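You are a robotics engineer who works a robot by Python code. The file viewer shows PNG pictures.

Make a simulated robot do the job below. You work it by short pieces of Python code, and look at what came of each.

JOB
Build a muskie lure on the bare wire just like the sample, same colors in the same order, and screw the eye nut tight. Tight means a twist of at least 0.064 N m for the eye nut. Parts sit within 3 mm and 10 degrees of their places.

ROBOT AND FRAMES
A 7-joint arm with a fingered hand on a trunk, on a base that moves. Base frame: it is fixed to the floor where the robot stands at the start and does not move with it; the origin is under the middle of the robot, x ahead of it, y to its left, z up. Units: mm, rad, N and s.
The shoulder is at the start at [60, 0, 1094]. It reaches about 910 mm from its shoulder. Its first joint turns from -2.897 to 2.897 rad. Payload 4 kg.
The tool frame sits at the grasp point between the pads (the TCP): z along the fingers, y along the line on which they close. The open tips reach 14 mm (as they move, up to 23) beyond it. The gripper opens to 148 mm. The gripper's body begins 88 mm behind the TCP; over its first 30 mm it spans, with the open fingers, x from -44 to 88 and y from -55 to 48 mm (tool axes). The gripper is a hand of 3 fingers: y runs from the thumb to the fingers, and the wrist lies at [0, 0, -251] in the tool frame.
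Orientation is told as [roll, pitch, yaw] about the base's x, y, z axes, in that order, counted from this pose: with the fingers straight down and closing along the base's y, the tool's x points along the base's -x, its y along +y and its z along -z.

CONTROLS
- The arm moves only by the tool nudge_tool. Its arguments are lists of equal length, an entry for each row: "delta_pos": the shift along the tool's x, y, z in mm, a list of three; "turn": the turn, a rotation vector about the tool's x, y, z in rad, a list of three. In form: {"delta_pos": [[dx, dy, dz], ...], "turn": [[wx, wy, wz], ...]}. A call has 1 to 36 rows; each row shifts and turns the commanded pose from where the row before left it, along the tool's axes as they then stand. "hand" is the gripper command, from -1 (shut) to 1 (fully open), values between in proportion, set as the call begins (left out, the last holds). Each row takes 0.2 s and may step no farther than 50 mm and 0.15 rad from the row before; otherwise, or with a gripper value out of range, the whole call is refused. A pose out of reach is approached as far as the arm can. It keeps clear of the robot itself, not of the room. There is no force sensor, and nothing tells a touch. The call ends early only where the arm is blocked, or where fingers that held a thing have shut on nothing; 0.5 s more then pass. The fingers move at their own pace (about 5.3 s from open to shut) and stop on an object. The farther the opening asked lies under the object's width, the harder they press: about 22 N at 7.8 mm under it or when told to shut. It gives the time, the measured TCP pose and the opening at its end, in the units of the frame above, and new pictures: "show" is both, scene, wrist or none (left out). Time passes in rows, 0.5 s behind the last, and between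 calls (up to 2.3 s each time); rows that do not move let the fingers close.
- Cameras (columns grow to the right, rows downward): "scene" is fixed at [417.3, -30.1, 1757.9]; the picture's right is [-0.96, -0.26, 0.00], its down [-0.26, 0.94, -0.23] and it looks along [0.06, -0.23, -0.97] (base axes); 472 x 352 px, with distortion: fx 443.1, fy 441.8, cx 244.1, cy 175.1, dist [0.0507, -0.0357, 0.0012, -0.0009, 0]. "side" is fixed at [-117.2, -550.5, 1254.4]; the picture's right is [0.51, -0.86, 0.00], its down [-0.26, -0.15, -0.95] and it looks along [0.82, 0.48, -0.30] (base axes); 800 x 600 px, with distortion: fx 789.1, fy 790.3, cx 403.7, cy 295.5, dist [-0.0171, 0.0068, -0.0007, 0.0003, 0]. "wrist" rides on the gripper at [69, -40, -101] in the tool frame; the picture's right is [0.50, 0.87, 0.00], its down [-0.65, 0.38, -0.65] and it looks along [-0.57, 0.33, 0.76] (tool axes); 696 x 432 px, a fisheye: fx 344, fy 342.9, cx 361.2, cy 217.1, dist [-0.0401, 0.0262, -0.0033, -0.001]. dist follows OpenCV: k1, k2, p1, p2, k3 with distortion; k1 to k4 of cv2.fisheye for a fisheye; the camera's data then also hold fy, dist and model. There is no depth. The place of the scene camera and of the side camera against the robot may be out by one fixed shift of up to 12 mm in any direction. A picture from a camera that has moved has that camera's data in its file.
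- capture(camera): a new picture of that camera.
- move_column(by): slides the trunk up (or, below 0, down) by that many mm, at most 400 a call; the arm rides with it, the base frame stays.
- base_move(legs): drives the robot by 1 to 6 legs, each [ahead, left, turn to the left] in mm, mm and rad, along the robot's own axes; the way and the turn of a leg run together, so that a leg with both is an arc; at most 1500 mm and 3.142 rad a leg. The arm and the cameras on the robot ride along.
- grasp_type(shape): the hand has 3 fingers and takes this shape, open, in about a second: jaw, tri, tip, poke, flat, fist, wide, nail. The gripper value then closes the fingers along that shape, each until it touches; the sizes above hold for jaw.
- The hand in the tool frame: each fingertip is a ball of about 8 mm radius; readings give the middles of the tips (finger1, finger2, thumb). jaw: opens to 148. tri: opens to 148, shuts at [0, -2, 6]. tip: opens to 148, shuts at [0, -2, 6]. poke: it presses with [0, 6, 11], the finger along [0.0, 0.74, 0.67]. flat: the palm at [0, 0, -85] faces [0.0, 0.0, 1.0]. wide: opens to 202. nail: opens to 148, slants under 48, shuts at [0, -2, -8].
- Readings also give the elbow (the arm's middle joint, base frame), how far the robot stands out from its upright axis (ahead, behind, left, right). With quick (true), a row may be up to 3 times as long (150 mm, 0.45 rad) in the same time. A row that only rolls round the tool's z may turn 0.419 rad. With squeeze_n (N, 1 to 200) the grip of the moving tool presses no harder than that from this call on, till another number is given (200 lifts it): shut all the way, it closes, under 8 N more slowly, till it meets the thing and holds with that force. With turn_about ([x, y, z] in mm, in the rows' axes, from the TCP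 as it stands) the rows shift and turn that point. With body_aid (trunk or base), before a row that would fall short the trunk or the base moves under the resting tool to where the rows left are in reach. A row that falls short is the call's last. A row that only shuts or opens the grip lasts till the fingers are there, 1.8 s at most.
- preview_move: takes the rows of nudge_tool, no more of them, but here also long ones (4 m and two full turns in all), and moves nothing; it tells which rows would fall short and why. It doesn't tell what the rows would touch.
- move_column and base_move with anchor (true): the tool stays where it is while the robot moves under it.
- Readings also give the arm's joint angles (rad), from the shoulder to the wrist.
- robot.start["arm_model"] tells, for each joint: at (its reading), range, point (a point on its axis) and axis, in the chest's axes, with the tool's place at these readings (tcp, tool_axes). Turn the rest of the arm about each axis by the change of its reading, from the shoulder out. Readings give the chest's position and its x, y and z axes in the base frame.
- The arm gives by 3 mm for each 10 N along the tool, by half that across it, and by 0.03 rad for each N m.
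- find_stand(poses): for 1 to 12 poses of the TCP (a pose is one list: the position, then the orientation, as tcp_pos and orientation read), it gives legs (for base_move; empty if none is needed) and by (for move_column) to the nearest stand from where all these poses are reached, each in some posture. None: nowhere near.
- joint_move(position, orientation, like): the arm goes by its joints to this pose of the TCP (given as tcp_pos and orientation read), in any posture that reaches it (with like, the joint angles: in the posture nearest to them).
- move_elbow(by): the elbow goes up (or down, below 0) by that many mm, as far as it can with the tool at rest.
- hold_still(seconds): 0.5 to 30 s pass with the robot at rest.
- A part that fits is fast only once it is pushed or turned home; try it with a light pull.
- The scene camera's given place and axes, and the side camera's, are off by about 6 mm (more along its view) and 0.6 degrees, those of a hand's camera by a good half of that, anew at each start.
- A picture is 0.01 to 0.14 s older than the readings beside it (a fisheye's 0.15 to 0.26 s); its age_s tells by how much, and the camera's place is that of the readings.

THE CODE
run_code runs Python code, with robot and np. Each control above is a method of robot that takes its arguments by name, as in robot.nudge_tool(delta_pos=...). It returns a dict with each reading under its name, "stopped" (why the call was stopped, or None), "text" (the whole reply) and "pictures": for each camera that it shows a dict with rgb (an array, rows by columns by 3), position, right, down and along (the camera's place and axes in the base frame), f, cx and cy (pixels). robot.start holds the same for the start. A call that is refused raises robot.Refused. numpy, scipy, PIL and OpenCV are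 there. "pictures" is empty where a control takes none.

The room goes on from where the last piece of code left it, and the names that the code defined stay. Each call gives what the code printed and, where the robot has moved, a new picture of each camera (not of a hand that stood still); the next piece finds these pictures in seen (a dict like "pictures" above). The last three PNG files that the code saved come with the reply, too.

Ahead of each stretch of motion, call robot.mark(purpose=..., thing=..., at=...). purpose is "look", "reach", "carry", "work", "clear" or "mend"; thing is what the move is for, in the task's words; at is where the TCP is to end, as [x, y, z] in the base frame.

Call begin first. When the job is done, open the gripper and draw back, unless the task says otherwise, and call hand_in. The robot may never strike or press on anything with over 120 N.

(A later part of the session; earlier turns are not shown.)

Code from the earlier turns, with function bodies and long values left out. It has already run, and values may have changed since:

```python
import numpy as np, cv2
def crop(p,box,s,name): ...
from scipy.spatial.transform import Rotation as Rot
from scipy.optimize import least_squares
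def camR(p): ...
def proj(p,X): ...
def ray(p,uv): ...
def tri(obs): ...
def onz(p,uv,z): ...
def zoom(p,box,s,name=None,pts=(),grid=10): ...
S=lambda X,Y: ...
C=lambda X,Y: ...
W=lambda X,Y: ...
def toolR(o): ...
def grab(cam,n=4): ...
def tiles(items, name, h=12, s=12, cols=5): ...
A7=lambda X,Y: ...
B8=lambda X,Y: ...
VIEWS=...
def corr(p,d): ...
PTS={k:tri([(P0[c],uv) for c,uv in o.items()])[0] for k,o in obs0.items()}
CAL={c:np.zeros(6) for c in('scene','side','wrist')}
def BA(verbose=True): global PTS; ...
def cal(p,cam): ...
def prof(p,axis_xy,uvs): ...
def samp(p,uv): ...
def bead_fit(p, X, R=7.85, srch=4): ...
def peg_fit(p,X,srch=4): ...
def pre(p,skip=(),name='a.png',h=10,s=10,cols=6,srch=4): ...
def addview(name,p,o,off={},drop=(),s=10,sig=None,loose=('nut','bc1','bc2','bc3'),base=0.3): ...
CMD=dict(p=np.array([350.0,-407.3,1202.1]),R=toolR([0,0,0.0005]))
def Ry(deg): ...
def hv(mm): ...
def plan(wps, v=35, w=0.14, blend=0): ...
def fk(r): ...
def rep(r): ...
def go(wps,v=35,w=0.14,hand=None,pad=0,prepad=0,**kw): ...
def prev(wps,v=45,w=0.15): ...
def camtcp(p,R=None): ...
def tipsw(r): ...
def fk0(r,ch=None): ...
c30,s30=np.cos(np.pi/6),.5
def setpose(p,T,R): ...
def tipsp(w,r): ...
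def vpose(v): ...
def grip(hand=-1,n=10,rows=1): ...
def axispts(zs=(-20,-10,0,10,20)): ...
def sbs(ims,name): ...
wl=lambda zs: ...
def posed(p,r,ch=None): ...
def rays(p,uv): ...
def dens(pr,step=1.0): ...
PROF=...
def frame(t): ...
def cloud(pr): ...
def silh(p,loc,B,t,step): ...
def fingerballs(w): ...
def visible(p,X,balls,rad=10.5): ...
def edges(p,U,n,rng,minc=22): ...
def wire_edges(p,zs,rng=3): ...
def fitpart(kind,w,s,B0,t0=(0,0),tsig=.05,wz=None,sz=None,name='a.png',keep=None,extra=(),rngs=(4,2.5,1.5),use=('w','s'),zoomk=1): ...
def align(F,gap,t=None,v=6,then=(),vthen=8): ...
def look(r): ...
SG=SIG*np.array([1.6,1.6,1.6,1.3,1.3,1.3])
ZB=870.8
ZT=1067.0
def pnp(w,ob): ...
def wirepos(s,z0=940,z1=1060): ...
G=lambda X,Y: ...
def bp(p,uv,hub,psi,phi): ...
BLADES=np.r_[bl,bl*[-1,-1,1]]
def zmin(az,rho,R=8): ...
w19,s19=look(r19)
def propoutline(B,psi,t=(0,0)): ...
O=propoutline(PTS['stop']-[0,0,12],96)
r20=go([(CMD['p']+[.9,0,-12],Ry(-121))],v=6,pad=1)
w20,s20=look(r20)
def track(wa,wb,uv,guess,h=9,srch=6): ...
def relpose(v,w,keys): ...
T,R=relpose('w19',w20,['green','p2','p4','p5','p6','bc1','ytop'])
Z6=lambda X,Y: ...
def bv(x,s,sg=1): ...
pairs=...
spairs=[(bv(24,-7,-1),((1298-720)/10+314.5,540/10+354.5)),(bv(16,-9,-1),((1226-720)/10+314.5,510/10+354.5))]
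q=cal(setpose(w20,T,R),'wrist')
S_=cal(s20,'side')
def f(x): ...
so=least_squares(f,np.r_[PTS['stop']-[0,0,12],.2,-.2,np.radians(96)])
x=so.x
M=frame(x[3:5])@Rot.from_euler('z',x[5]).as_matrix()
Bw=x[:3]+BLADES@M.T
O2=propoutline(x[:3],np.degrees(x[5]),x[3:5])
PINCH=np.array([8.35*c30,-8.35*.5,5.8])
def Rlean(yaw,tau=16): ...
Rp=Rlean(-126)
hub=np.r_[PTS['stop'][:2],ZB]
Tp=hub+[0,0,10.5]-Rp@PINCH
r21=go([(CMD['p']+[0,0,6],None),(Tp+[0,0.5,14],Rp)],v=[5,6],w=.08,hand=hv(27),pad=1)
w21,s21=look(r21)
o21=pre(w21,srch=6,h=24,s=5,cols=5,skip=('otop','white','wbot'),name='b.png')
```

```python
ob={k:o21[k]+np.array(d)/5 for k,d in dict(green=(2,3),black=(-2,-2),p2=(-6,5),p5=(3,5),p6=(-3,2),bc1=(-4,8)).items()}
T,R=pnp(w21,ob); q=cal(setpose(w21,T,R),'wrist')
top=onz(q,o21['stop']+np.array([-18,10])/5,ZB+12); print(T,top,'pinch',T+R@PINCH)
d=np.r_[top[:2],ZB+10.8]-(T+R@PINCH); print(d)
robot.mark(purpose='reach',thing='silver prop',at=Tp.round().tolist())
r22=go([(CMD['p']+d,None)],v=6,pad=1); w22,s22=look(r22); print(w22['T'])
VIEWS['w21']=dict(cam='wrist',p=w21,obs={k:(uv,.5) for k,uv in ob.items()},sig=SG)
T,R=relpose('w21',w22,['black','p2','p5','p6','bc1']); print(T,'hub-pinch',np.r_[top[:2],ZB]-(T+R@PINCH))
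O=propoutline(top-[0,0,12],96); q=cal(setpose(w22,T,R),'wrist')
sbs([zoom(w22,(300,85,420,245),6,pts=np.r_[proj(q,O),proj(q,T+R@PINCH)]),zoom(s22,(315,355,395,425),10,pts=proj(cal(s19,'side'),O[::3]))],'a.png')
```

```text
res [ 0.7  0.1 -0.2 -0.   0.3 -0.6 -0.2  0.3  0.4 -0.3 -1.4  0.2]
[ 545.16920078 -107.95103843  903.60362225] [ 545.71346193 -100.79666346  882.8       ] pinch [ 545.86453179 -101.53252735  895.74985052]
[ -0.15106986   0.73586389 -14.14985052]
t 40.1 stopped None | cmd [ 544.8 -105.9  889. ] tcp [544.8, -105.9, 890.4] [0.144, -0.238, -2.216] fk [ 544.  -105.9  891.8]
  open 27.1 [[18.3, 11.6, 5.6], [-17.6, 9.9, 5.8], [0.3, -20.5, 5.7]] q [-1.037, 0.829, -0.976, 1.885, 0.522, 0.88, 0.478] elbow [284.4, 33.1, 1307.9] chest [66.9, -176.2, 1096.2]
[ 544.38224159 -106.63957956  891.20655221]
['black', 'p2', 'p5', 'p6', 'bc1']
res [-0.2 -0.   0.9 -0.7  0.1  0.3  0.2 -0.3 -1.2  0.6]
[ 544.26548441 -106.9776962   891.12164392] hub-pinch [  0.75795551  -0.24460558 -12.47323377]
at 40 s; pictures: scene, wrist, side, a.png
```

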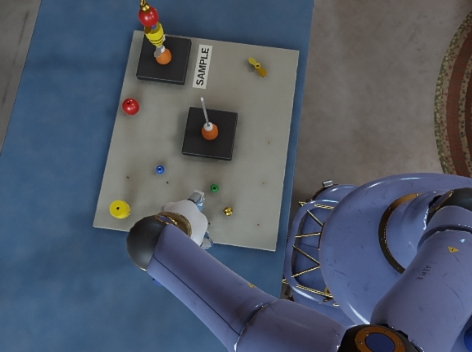

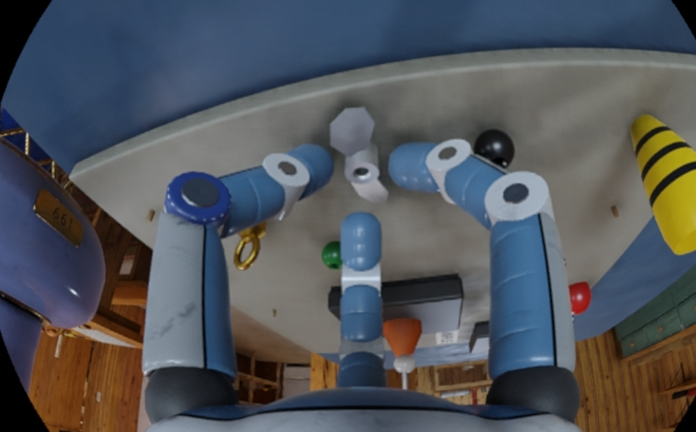

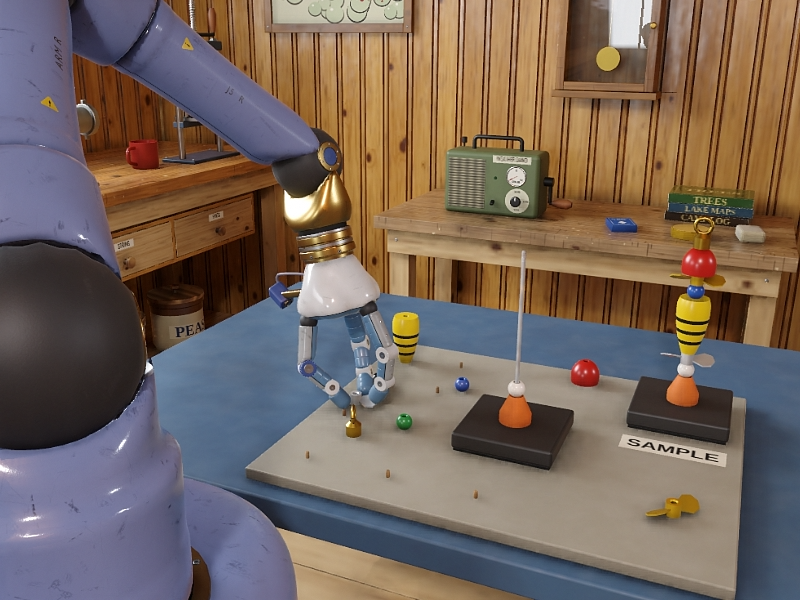

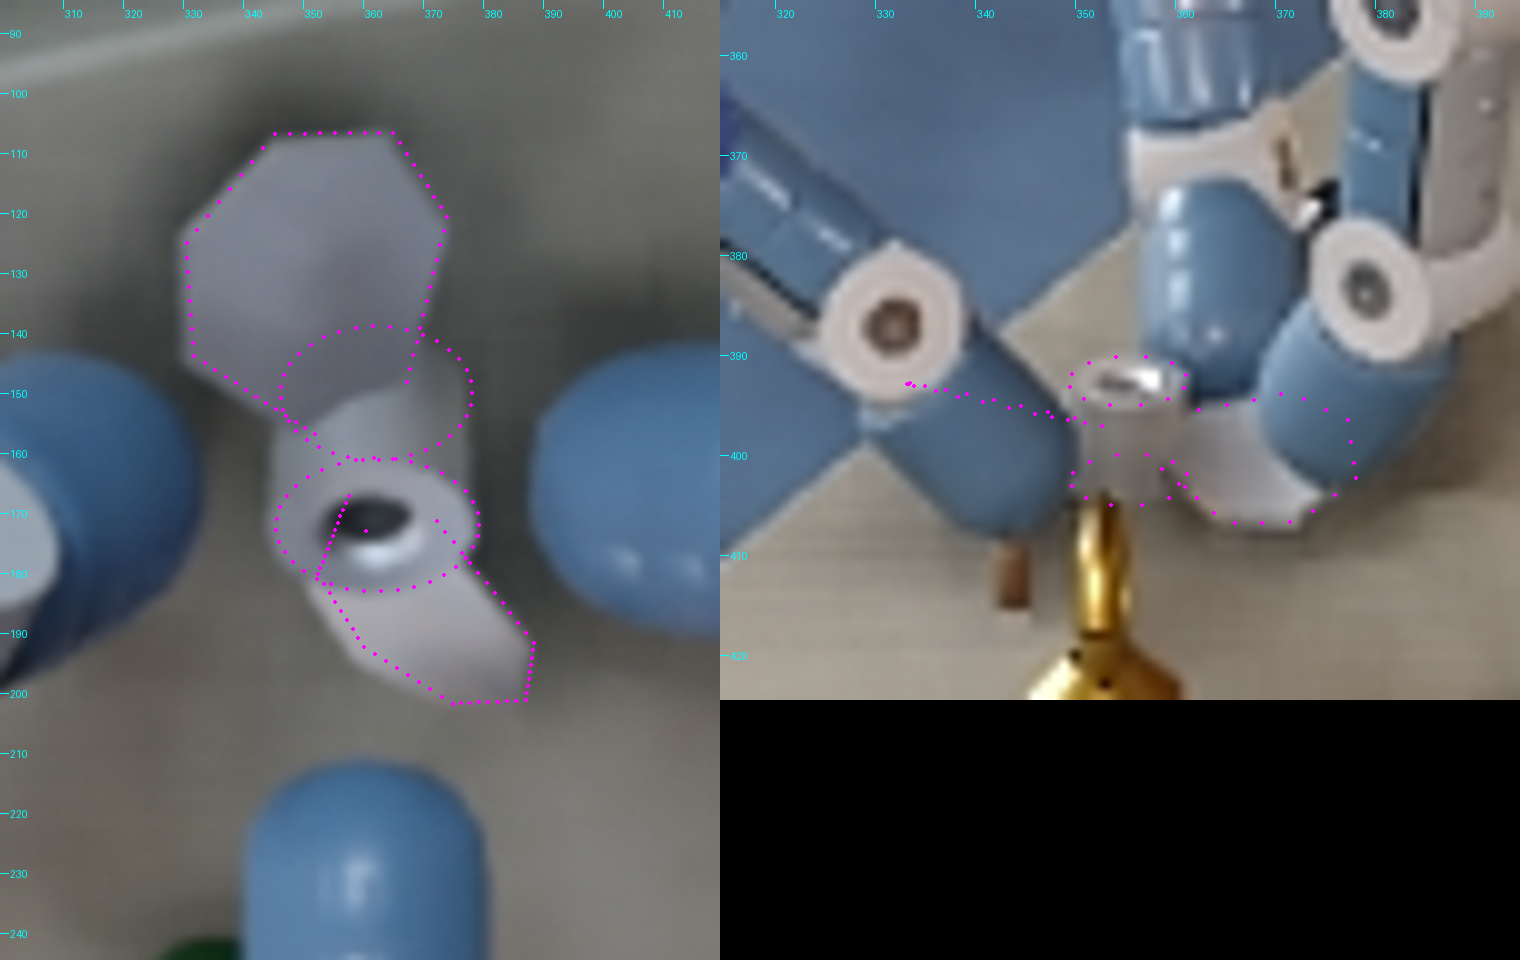

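```python
r23=go([(CMD['p']+[0.2,-0.5,-1.8],None)])
w23,s23=look(r23)
r24=grip(hv(13.5),10); w24,s24=look(r24)
sbs([zoom(w23,(300,85,420,245),6),zoom(w24,(300,85,420,245),6)],'a.png')
sbs([zoom(s23,(315,355,395,425),9,pts=proj(cal(s19,'side'),O[::3])),zoom(s24,(315,355,395,425),9,pts=proj(cal(s19,'side'),O[::3]))],'b.png')
```

```text
t 40.5 stopped None | cmd [ 545.  -106.4  887.2] tcp [544.7, -105.9, 890.3] [0.144, -0.236, -2.216] fk [ 544.5 -105.8  891.8]
  open 26.6 [[18.3, 11.6, 5.6], [-17.6, 9.9, 5.8], [0.3, -20.5, 5.7]] q [-1.033, 0.829, -0.974, 1.883, 0.524, 0.88, 0.476] elbow [285.2, 32.5, 1307.0] chest [66.6, -176.1, 1096.3]
t 41.6 stopped None | cmd [ 545.  -106.4  887.2] tcp [545.1, -107.4, 888.0] [0.144, -0.238, -2.216] fk [ 544.8 -106.6  889.5]
  open 15.7 [[10.0, 7.9, 3.4], [-4.7, 2.3, 1.0], [0.2, -12.5, 4.4]] q [-1.033, 0.833, -0.972, 1.885, 0.525, 0.874, 0.476] elbow [290.3, 31.0, 1307.2] chest [67.0, -176.3, 1096.1]
at 42 s; pictures: scene, wrist, side, a.png, b.png
```

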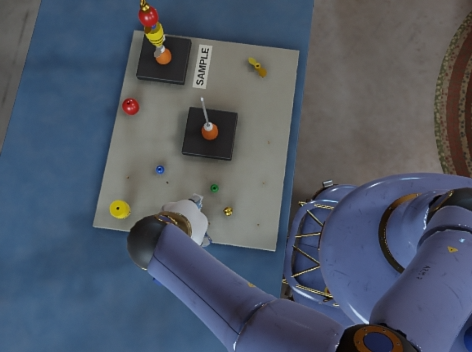

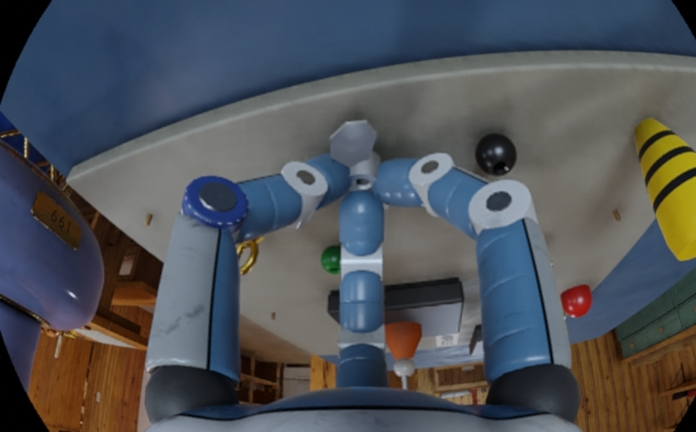

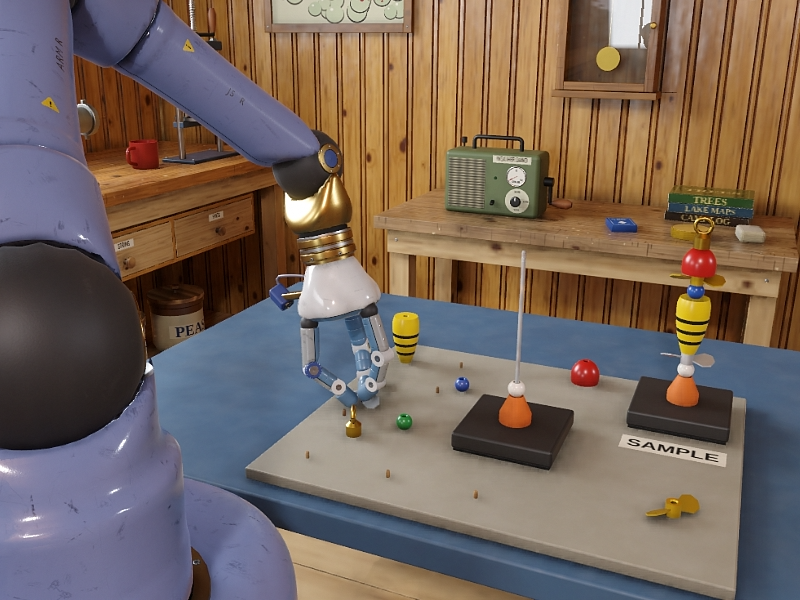

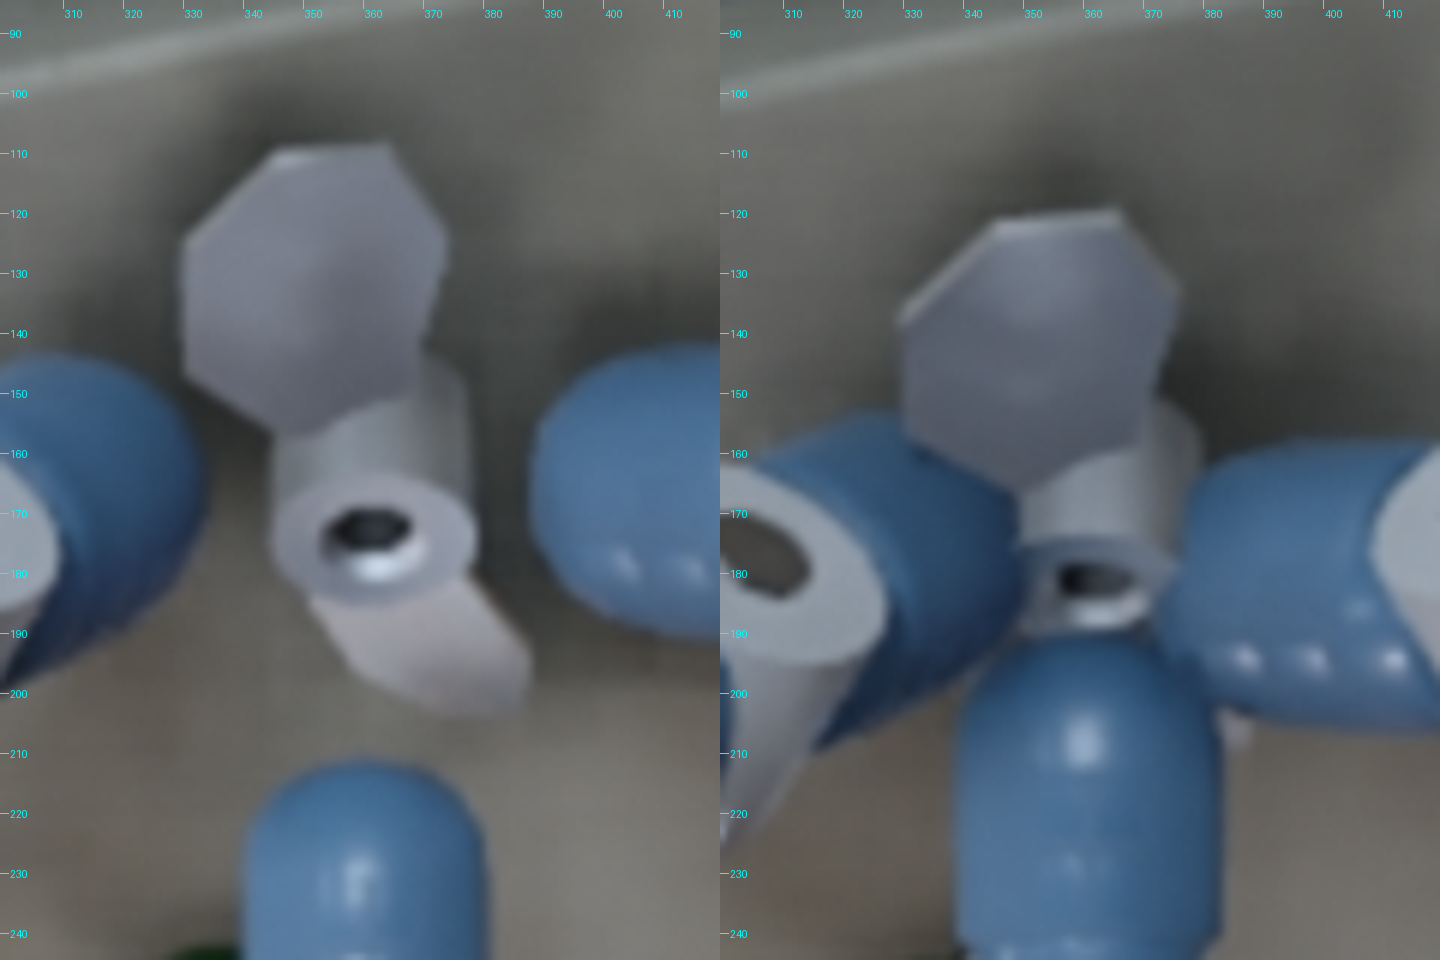

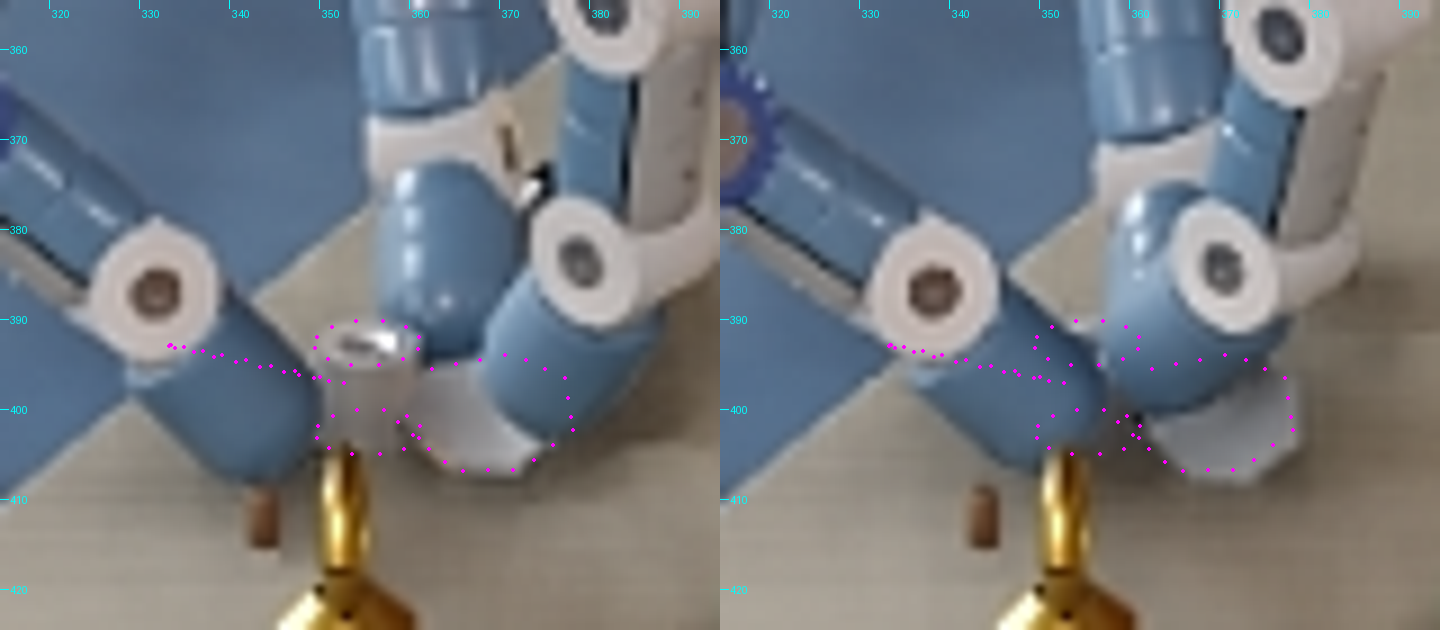

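```python
T,R=relpose('w21',w24,['black','p2','p5','p6','bc1']); print(T)
def fitprop(q,S_,pairs,spairs,x0):
    def f(x):
        M=frame(x[3:5])@Rot.from_euler('z',x[5]).as_matrix()
        return np.concatenate([proj(q,x[:3]+M@l)[0]-uv for l,uv in pairs]+[proj(S_,x[:3]+M@l)[0]-uv for l,uv in spairs])
    x=least_squares(f,x0).x; print(x[:3].round(2),np.degrees(x[3:]).round(1),f(x).round(1)); return x,frame(x[3:5])@Rot.from_euler('z',x[5]).as_matrix()
Z=lambda X,Y:((X-720)/6+299.5,Y/6+84.5); Zs=lambda X,Y:((X-720)/9+314.5,Y/9+354.5)
q=cal(setpose(w24,T,R),'wrist')
x,M=fitprop(q,S_,[(bv(28,0),Z(996,228)),(bv(24,-7),Z(1120,217)),(bv(16,-9),Z(1180,298)),(bv(24,7),Z(901,320)),(bv(16,9),Z(905,430)),(np.array([0,0,12]),Z(1098,585))],[(bv(24,-7,-1),Zs(1250,481)),(bv(16,-9,-1),Zs(1183,469)),(bv(28,0,-1),Zs(1300,440)),(bv(24,7,-1),Zs(1295,385))],np.r_[top-[0,0,12],0,-.1,np.radians(96)])
tw=T+np.array(r24['fingertips'])@R.T
for c in tw:
    l=M.T@(c-x[:3]); print('tip in prop',l.round(1),'r',np.hypot(*l[:2]).round(1),'az',np.degrees(np.arctan2(l[1],l[0])).round(), 'dist to hub',np.hypot(np.hypot(*l[:2])-6.5,max(l[2]-12,0)).round(1))
O2=propoutline(x[:3],np.degrees(x[5]),x[3:5])
sbs([zoom(w24,(300,105,420,245),6,pts=np.r_[proj(q,O2),proj(q,tw)]),zoom(s24,(330,370,390,420),14,pts=np.r_[proj(S_,O2[::2]),proj(S_,tw)])],'a.png')
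```

```text
['black', 'p2', 'p5', 'p6', 'bc1']
res [-0.  -0.1  0.6 -0.7 -0.2  0.2  0.5 -0.3 -1.4  0.8]
[ 544.5208711  -107.63555774  887.93104951]
[ 547.09 -100.94  872.23] [-6.9 -7.  96.3] [-0.5 -0.7  0.7  0.   0.4 -0.9 -0.5  1.2  0.4 -0.3 -0.5  0.9 -0.1  0.
  0.   0.9  0.2  0.1  0.  -0.3]
tip in prop [ -4.2 -10.5  10.4] r 11.3 az -112.0 dist to hub 4.8
tip in prop [-9.6  2.5 17.8] r 10.0 az 165.0 dist to hub 6.7
tip in prop [ 1.9 11.3 11.2] r 11.5 az 80.0 dist to hub 5.0
at 42 s; pictures: a.png
```

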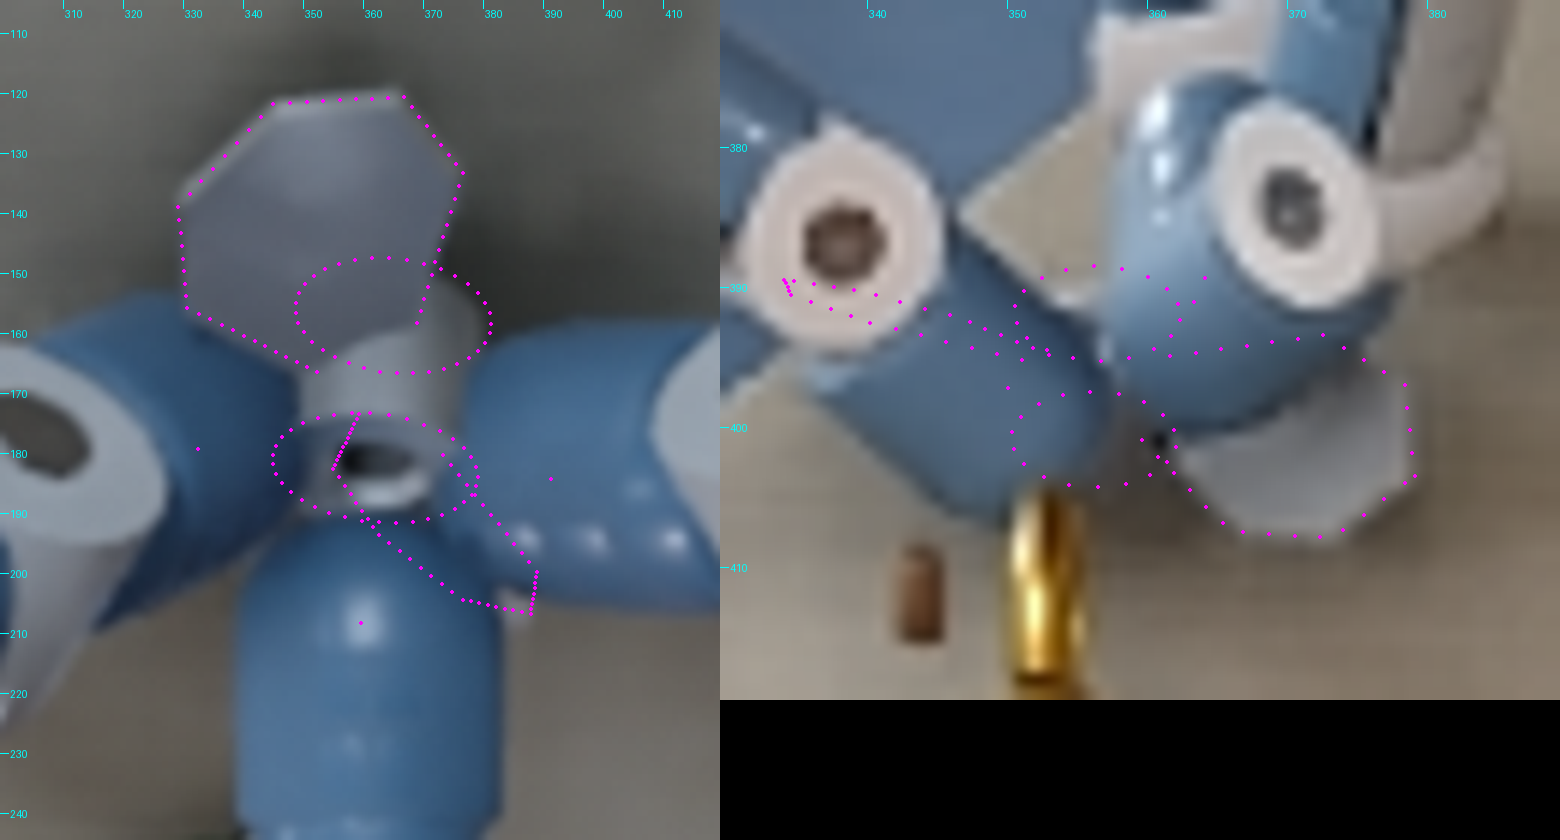

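```python
robot.mark(purpose='carry',thing='silver prop',at=[560,-288,1020])
r25=go([(CMD['p']+[0,0,5],None)],v=3,pad=1); w25,s25=look(r25)
sbs([zoom(w24,(300,105,420,225),6),zoom(w25,(300,105,420,225),6)],'a.png')
sbs([zoom(s24,(315,355,395,425),9),zoom(s25,(315,355,395,425),9)],'b.png')
```

```text
t 42.5 stopped None | cmd [ 545.  -106.4  892.2] tcp [544.9, -105.6, 893.4] [0.144, -0.238, -2.216] fk [ 544.3 -106.3  893.8]
  open 16.8 [[12.3, 7.1, 5.5], [-9.1, 5.1, 2.7], [0.2, -14.5, 4.7]] q [-1.038, 0.826, -0.979, 1.883, 0.517, 0.885, 0.48] elbow [286.9, 32.4, 1310.2] chest [67.1, -176.2, 1096.1]
at 42 s; pictures: scene, wrist, side, a.png, b.png
```

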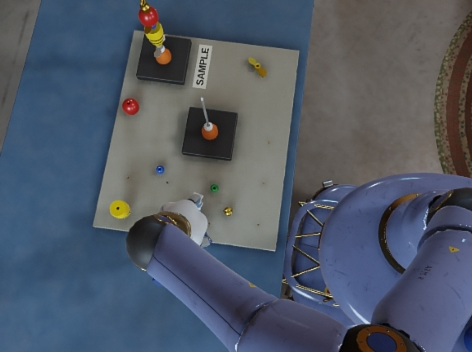

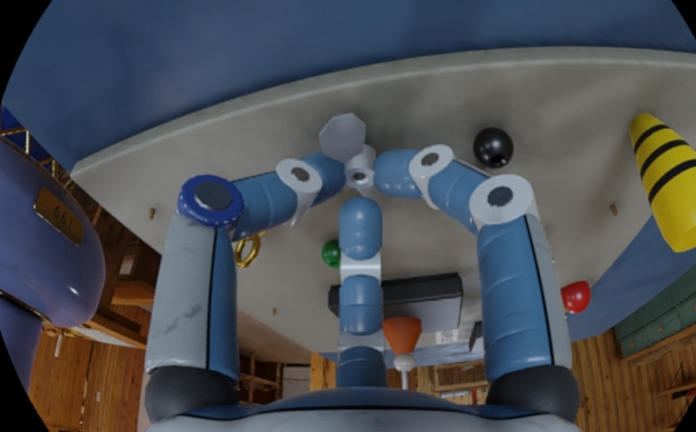

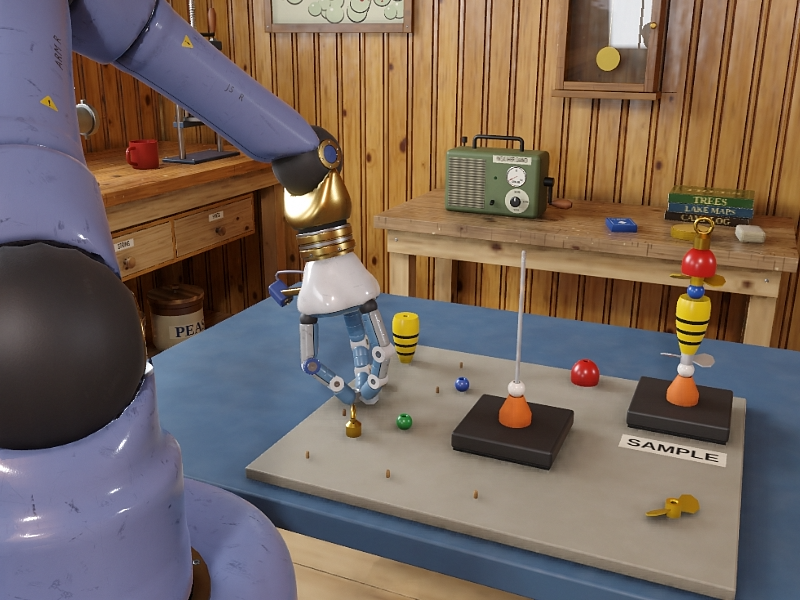

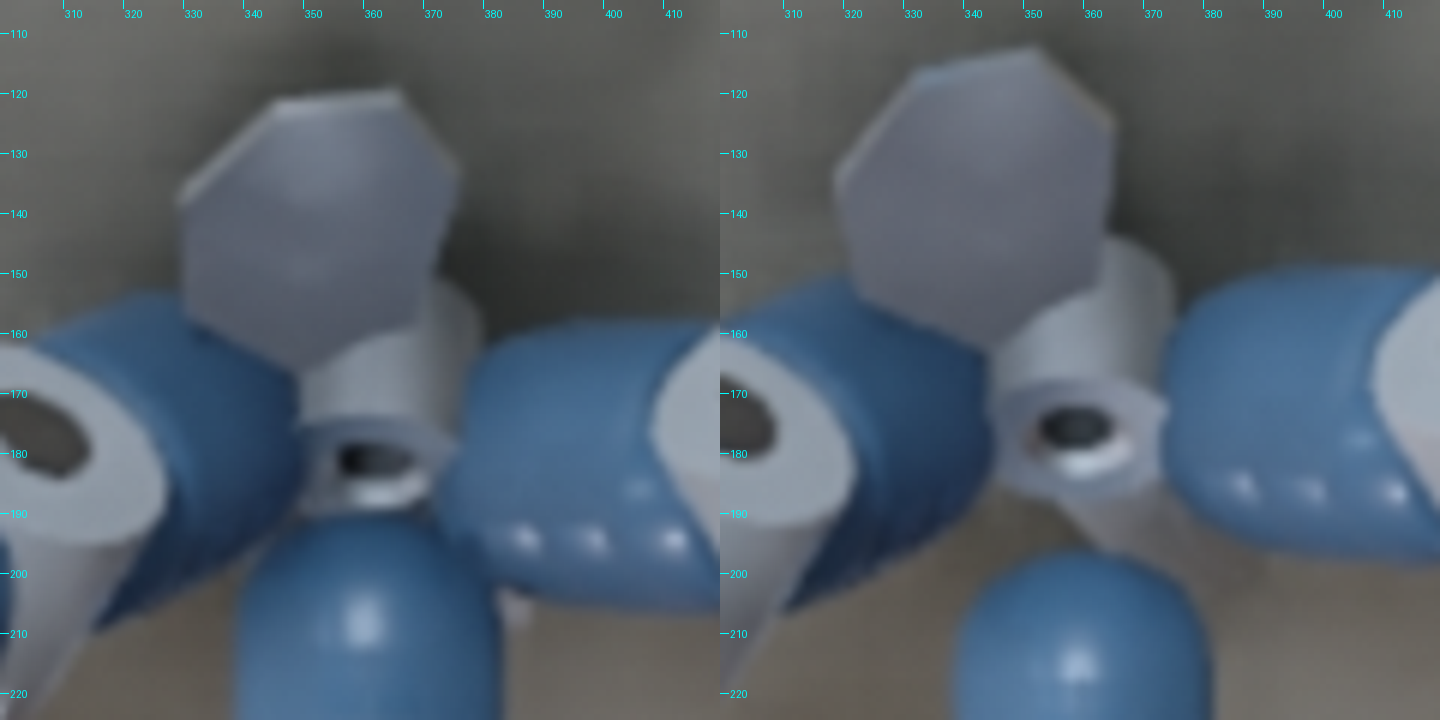

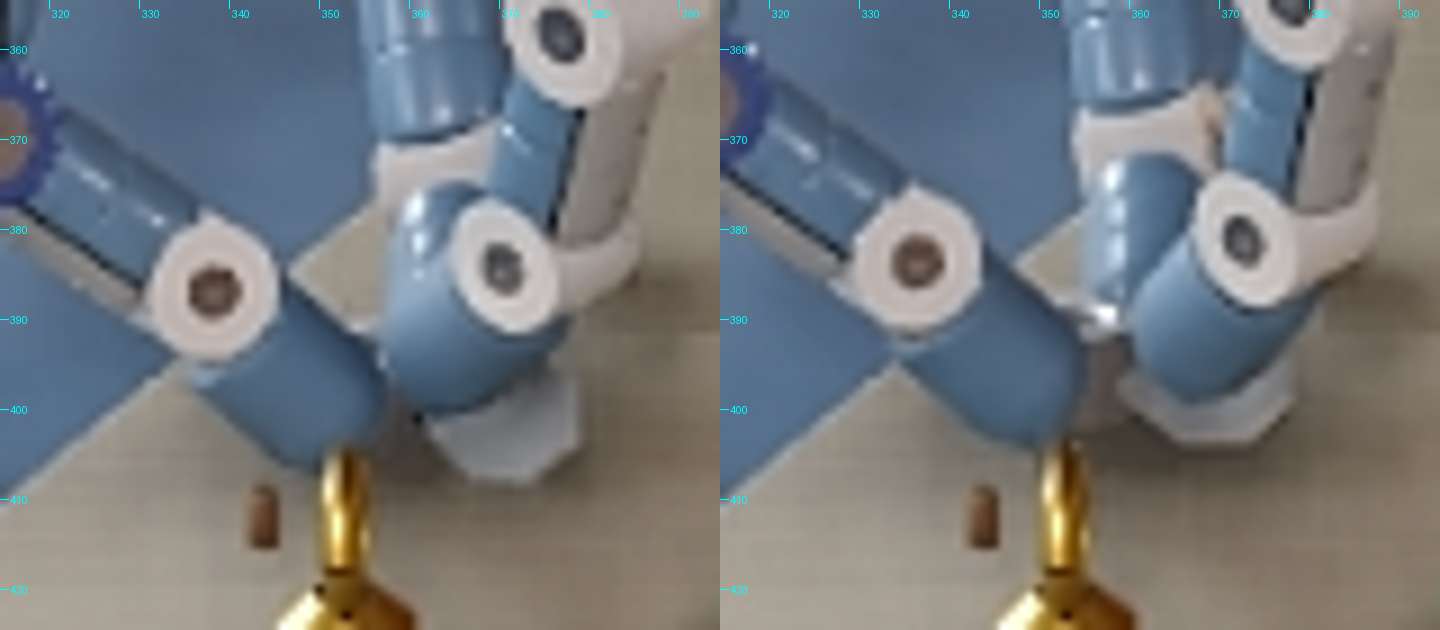

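```python
r26=robot.hold_still(seconds=1.0); rep(r26); w26,s26=look(r26)
sbs([zoom(w25,(300,105,420,225),6),zoom(w26,(300,105,420,225),6)],'a.png')
```

```text
t 43.5 stopped None | cmd [ 545.  -106.4  892.2] tcp [545.0, -105.8, 893.4] [0.144, -0.238, -2.216] fk [ 544.3 -106.3  893.8]
  open 16.6 [[12.3, 7.1, 5.5], [-7.6, 5.5, 3.2], [0.4, -14.4, 5.4]] q [-1.038, 0.826, -0.979, 1.883, 0.517, 0.885, 0.48] elbow [286.9, 32.4, 1310.2] chest [67.1, -176.2, 1096.1]
at 43 s; pictures: scene, wrist, side, a.png
```

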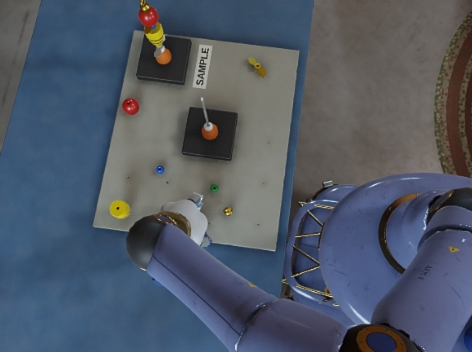

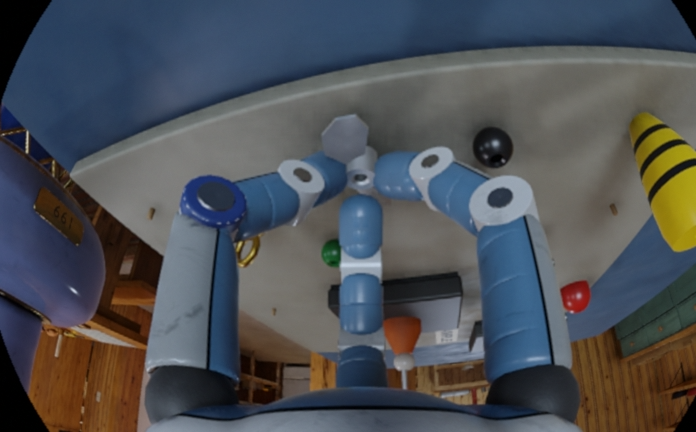

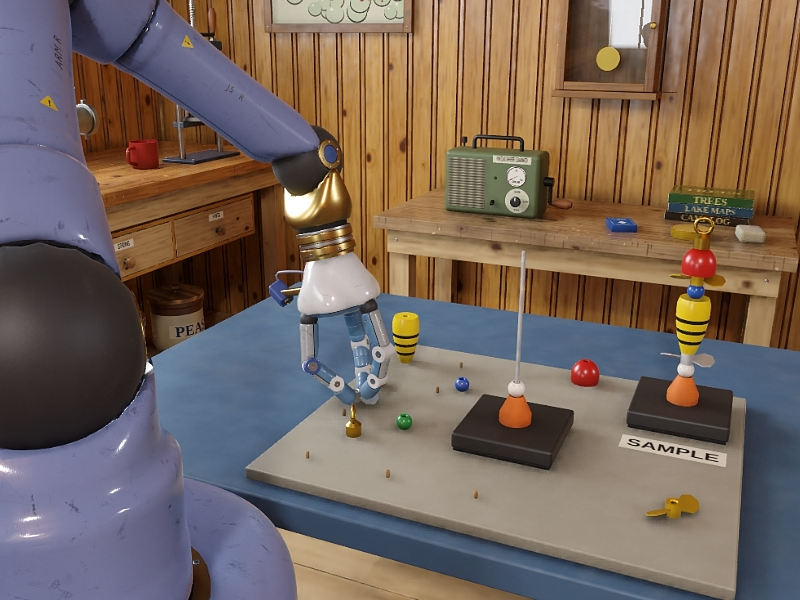

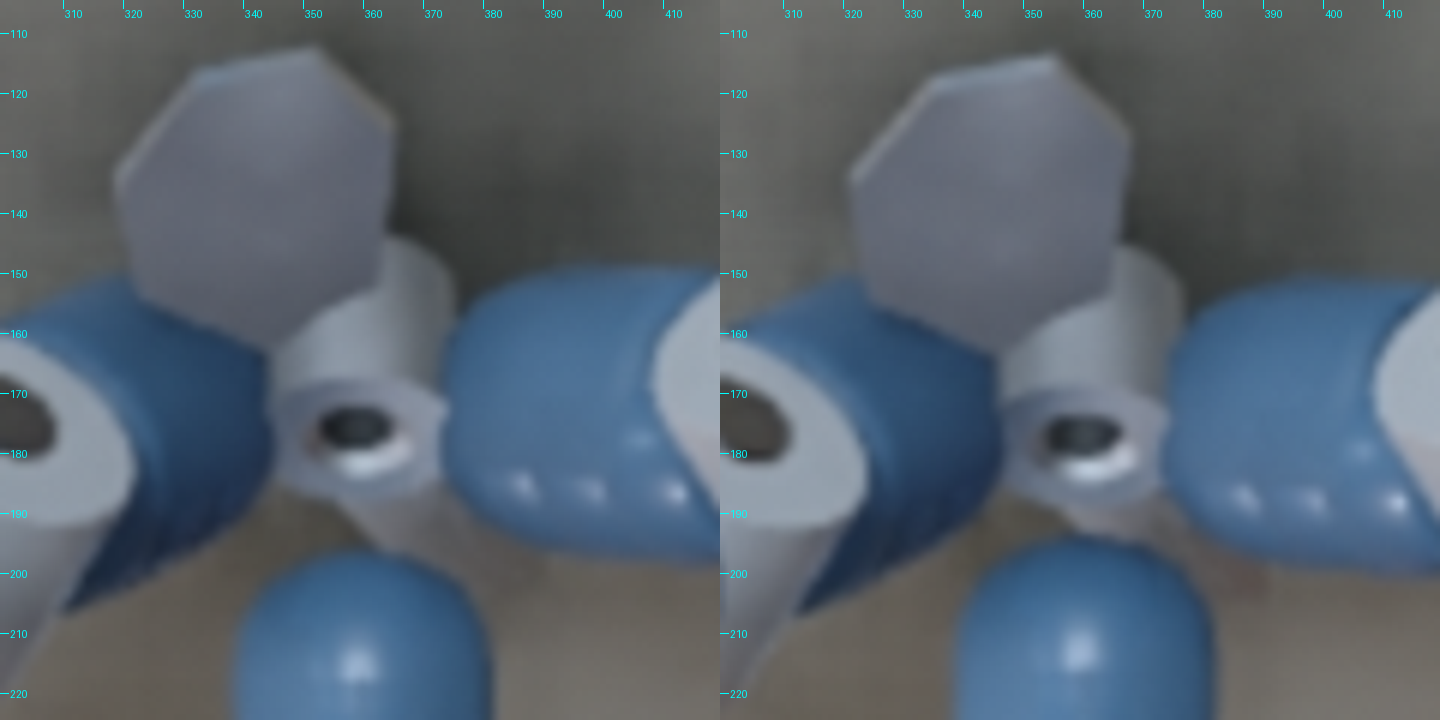

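```python
WIRE=np.array([560.05,-282.6])
p=CMD['p']; Tw=np.r_[WIRE,ZT+17]-Rp@PINCH+[0.3,0,-1.3]; print(Tw)
r27=go([(p+[0,0,12],None),((551,-190,1060),None),((555,-235,1101),None),(Tw+[0,10,11],None),(Tw,None)],v=[9,38,30,25,9],pad=1)
w27,s27=look(r27); print(w27['T'])
B=w27['T']+w27['R']@PINCH-[0,0,11]; O=propoutline(B,103)
sbs([zoom(w27,(300,65,420,225),6,pts=np.r_[proj(cal(w27,'wrist'),O),proj(cal(w27,'wrist'),wl([980,1000,1020,1040]))]),zoom(s27,(485,200,565,280),10,pts=proj(S_,O[::2]))],'a.png')
```

```text
[ 559.67810792 -288.99262613 1090.57688976]
t 46.7 stopped None | cmd [ 559.7 -289.  1090.6] tcp [559.5, -290.9, 1091.4] [0.144, -0.238, -2.216] fk [ 559.1 -290.  1091.2]
  open 15.1 [[12.8, 6.7, 4.5], [-9.6, 5.4, 4.1], [0.4, -14.4, 5.4]] q [-0.78, 0.527, -1.23, 1.651, 0.243, 1.223, 0.175] elbow [280.8, -72.9, 1377.4] chest [67.3, -175.7, 1092.9]
[ 559.13313475 -291.18448853 1091.53142203]
at 47 s; pictures: scene, wrist, side, a.png
```

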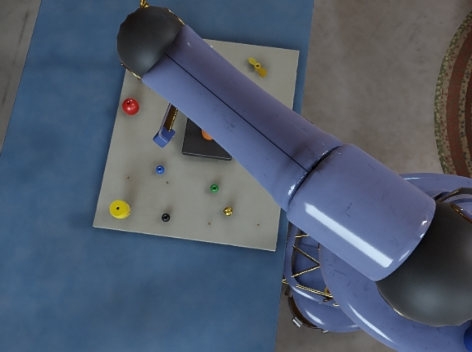

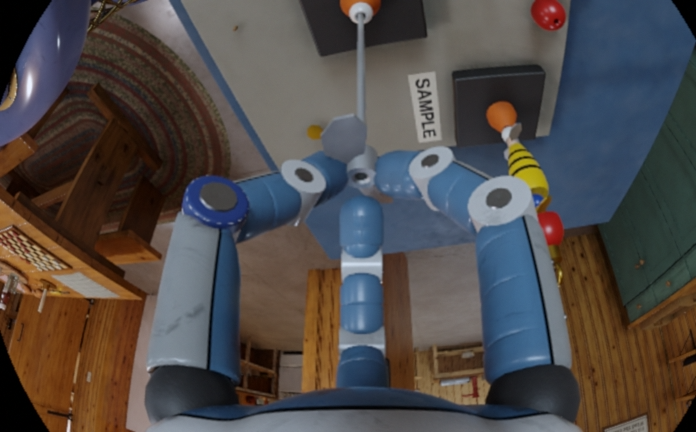

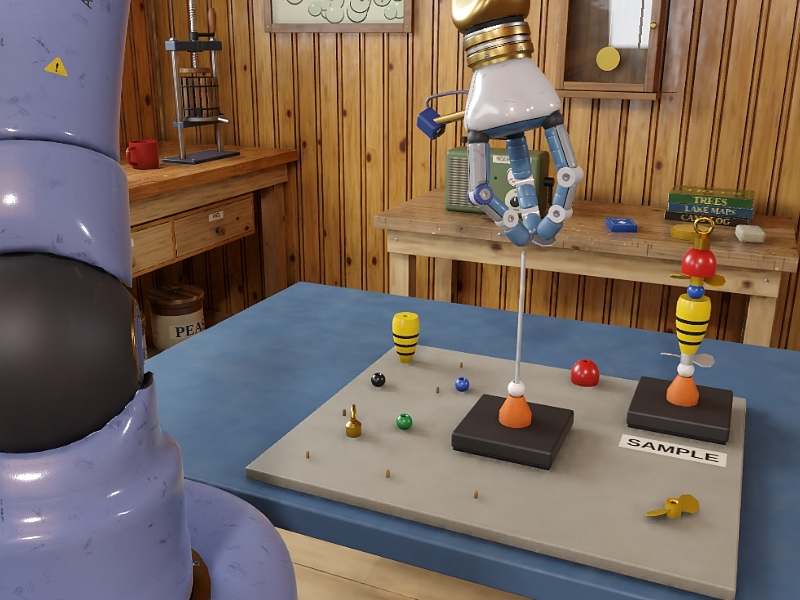

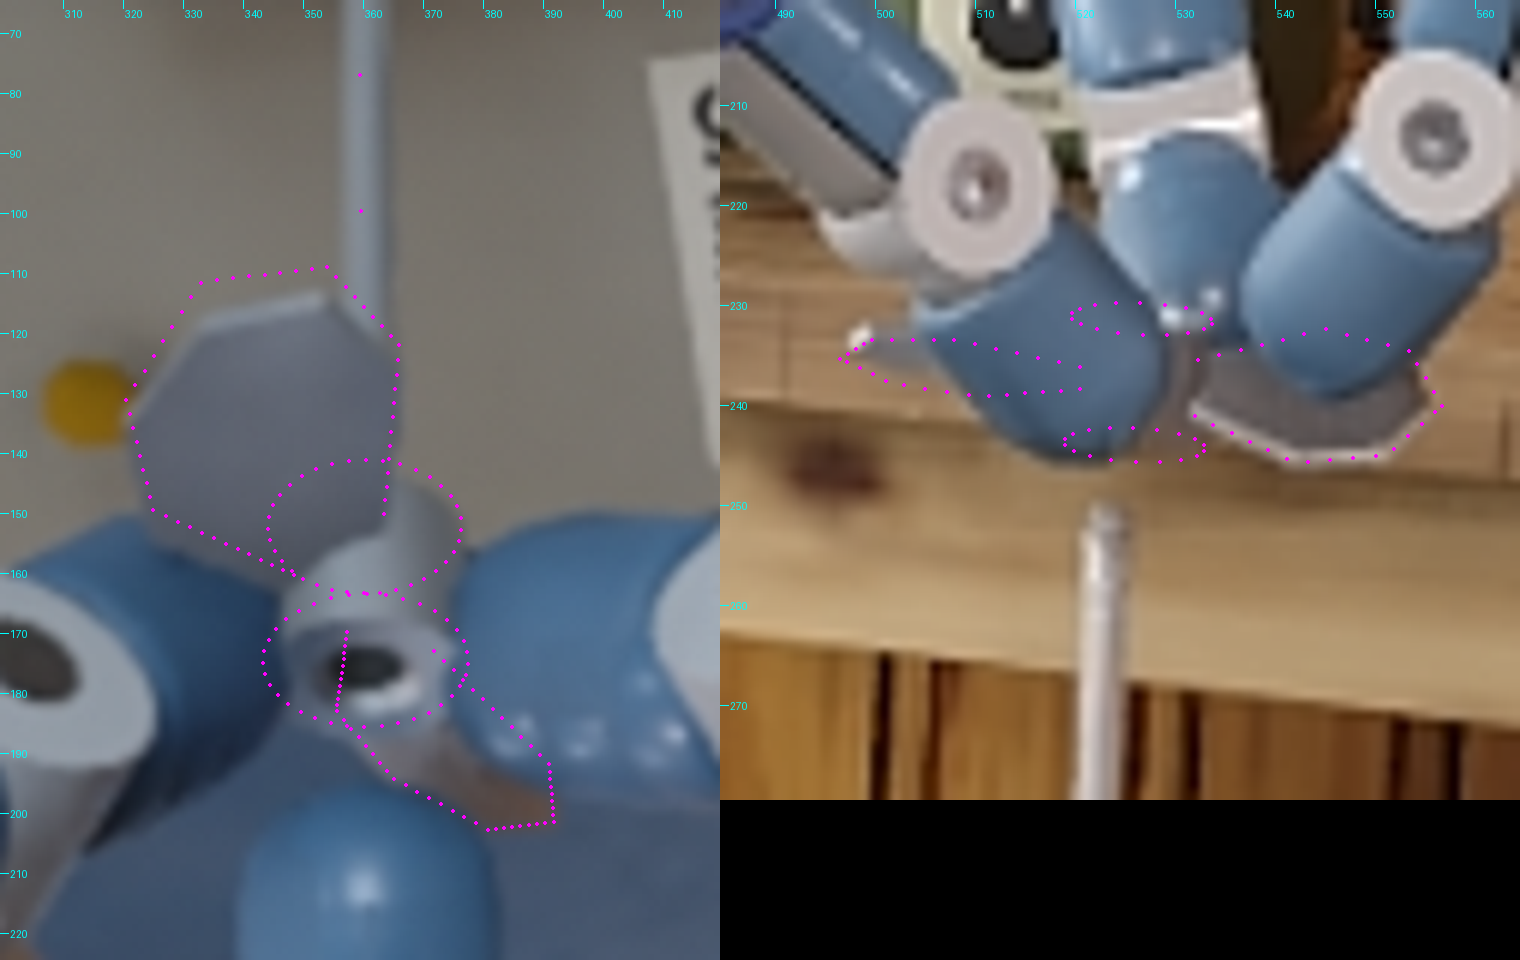

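```python
def fitprop2(w,s,pairs,spairs,rim,B0,psi,wz=(960,1040),name='a.png'):
    S_=cal(s,'side'); e,n,z=wire_edges(cal(w,'wrist'),np.arange(wz[0],wz[1],2.))
    def f(x):
        M=frame(x[3:5])@Rot.from_euler('z',x[5]).as_matrix(); q=corr(w,CAL['wrist']+x[6:12])
        r=[(proj(q,x[:3]+M@l)[0]-uv)/(.3 if l[0]==0 else .7) for l,uv in pairs]+[(proj(S_,x[:3]+M@l)[0]-uv)/.4 for l,uv in spairs]
        for zz,uv in rim:
            o,d=ray(q,uv); o=M.T@(o-x[:3]); d=M.T@d; X=o+d*(zz-o[2])/d[2]; r.append([(np.hypot(*X[:2])-6.5)/.2])
        r+=[x[6:12]/SG,((proj(q,np.c_[np.tile(WIRE,(len(z),1)),z])-e)*n).sum(1)/.7]
        return np.concatenate(r)
    so=least_squares(f,np.r_[B0,0,0,np.radians(psi),np.zeros(6)],x_scale='jac'); x=so.x; sd=np.sqrt(np.diag(np.linalg.pinv(so.jac.T@so.jac)))
    T,R=camtcp(corr(w,x[6:12])); q=corr(w,CAL['wrist']+x[6:12])
    print('base',x[:3].round(2),sd[:3].round(2),'tilt,psi',np.degrees(x[3:6]).round(1),np.degrees(sd[3:6]).round(1),'res',f(x)[:2*len(pairs)+2*len(spairs)+len(rim)+6].round(1))
    print('tcp',T.round(2),'wire-base',(WIRE-x[:2]).round(2),'gap',round(x[2]-ZT,1))
    O=propoutline(x[:3],np.degrees(x[5]),x[3:5]); c=proj(S_,x[:3])[0].astype(int)
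    sbs([zoom(w,(300,95,420,225),6,pts=proj(q,O)),zoom(s,(c[0]-40,c[1]-40,c[0]+40,c[1]+35),10,pts=proj(S_,O[::2]))],name)
    return dict(B=x[:3],t=x[3:5],T=T,R=R,d=WIRE-x[:2],psi=np.degrees(x[5]))
Z=lambda X,Y:(X/6+299.5,Y/6+64.5); Zs=lambda X,Y:((X-720)/10+484.5,Y/10+199.5)
PP=[(bv(27.6,0),Z(203,322)),(bv(24,-7),Z(325,298)),(bv(16,-9),Z(402,372)),(bv(24,7),Z(124,420)),(bv(16,9),Z(146,533)),(np.array([0,0,12]),Z(361,677))]
RIM=[(0,Z(440,498)),(0,Z(463,540)),(12,Z(361,616)),(12,Z(361,738))]
F=fitprop2(w27,s27,PP,[(bv(27.6,0),Zs(853,342)),(bv(27.6,0,-1),Zs(1437,407)),(bv(24,-7,-1),Zs(1388,457)),(bv(16,-9,-1),Zs(1292,459))],RIM,B,103)
```

```text
base [ 559.76 -284.8  1073.68] [0.21 0.22 0.21] tilt,psi [ -2.3  -2.8 103. ] [0.8 0.4 0.4] res [-0.4 -1.4  0.5 -0.8 -0.4 -0.7 -0.2  1.2  1.  -0.7 -0.2  1.2 -1.4 -0.8
  0.6  0.  -0.1  0.1  1.1  1.  -0.   0.1 -0.1  0.1 -0.   0.3 -1.2 -0.2
 -0.6 -0.7]
tcp [ 559.07 -290.34 1092.43] wire-base [0.29 2.2 ] gap 6.7
at 47 s; pictures: a.png
```

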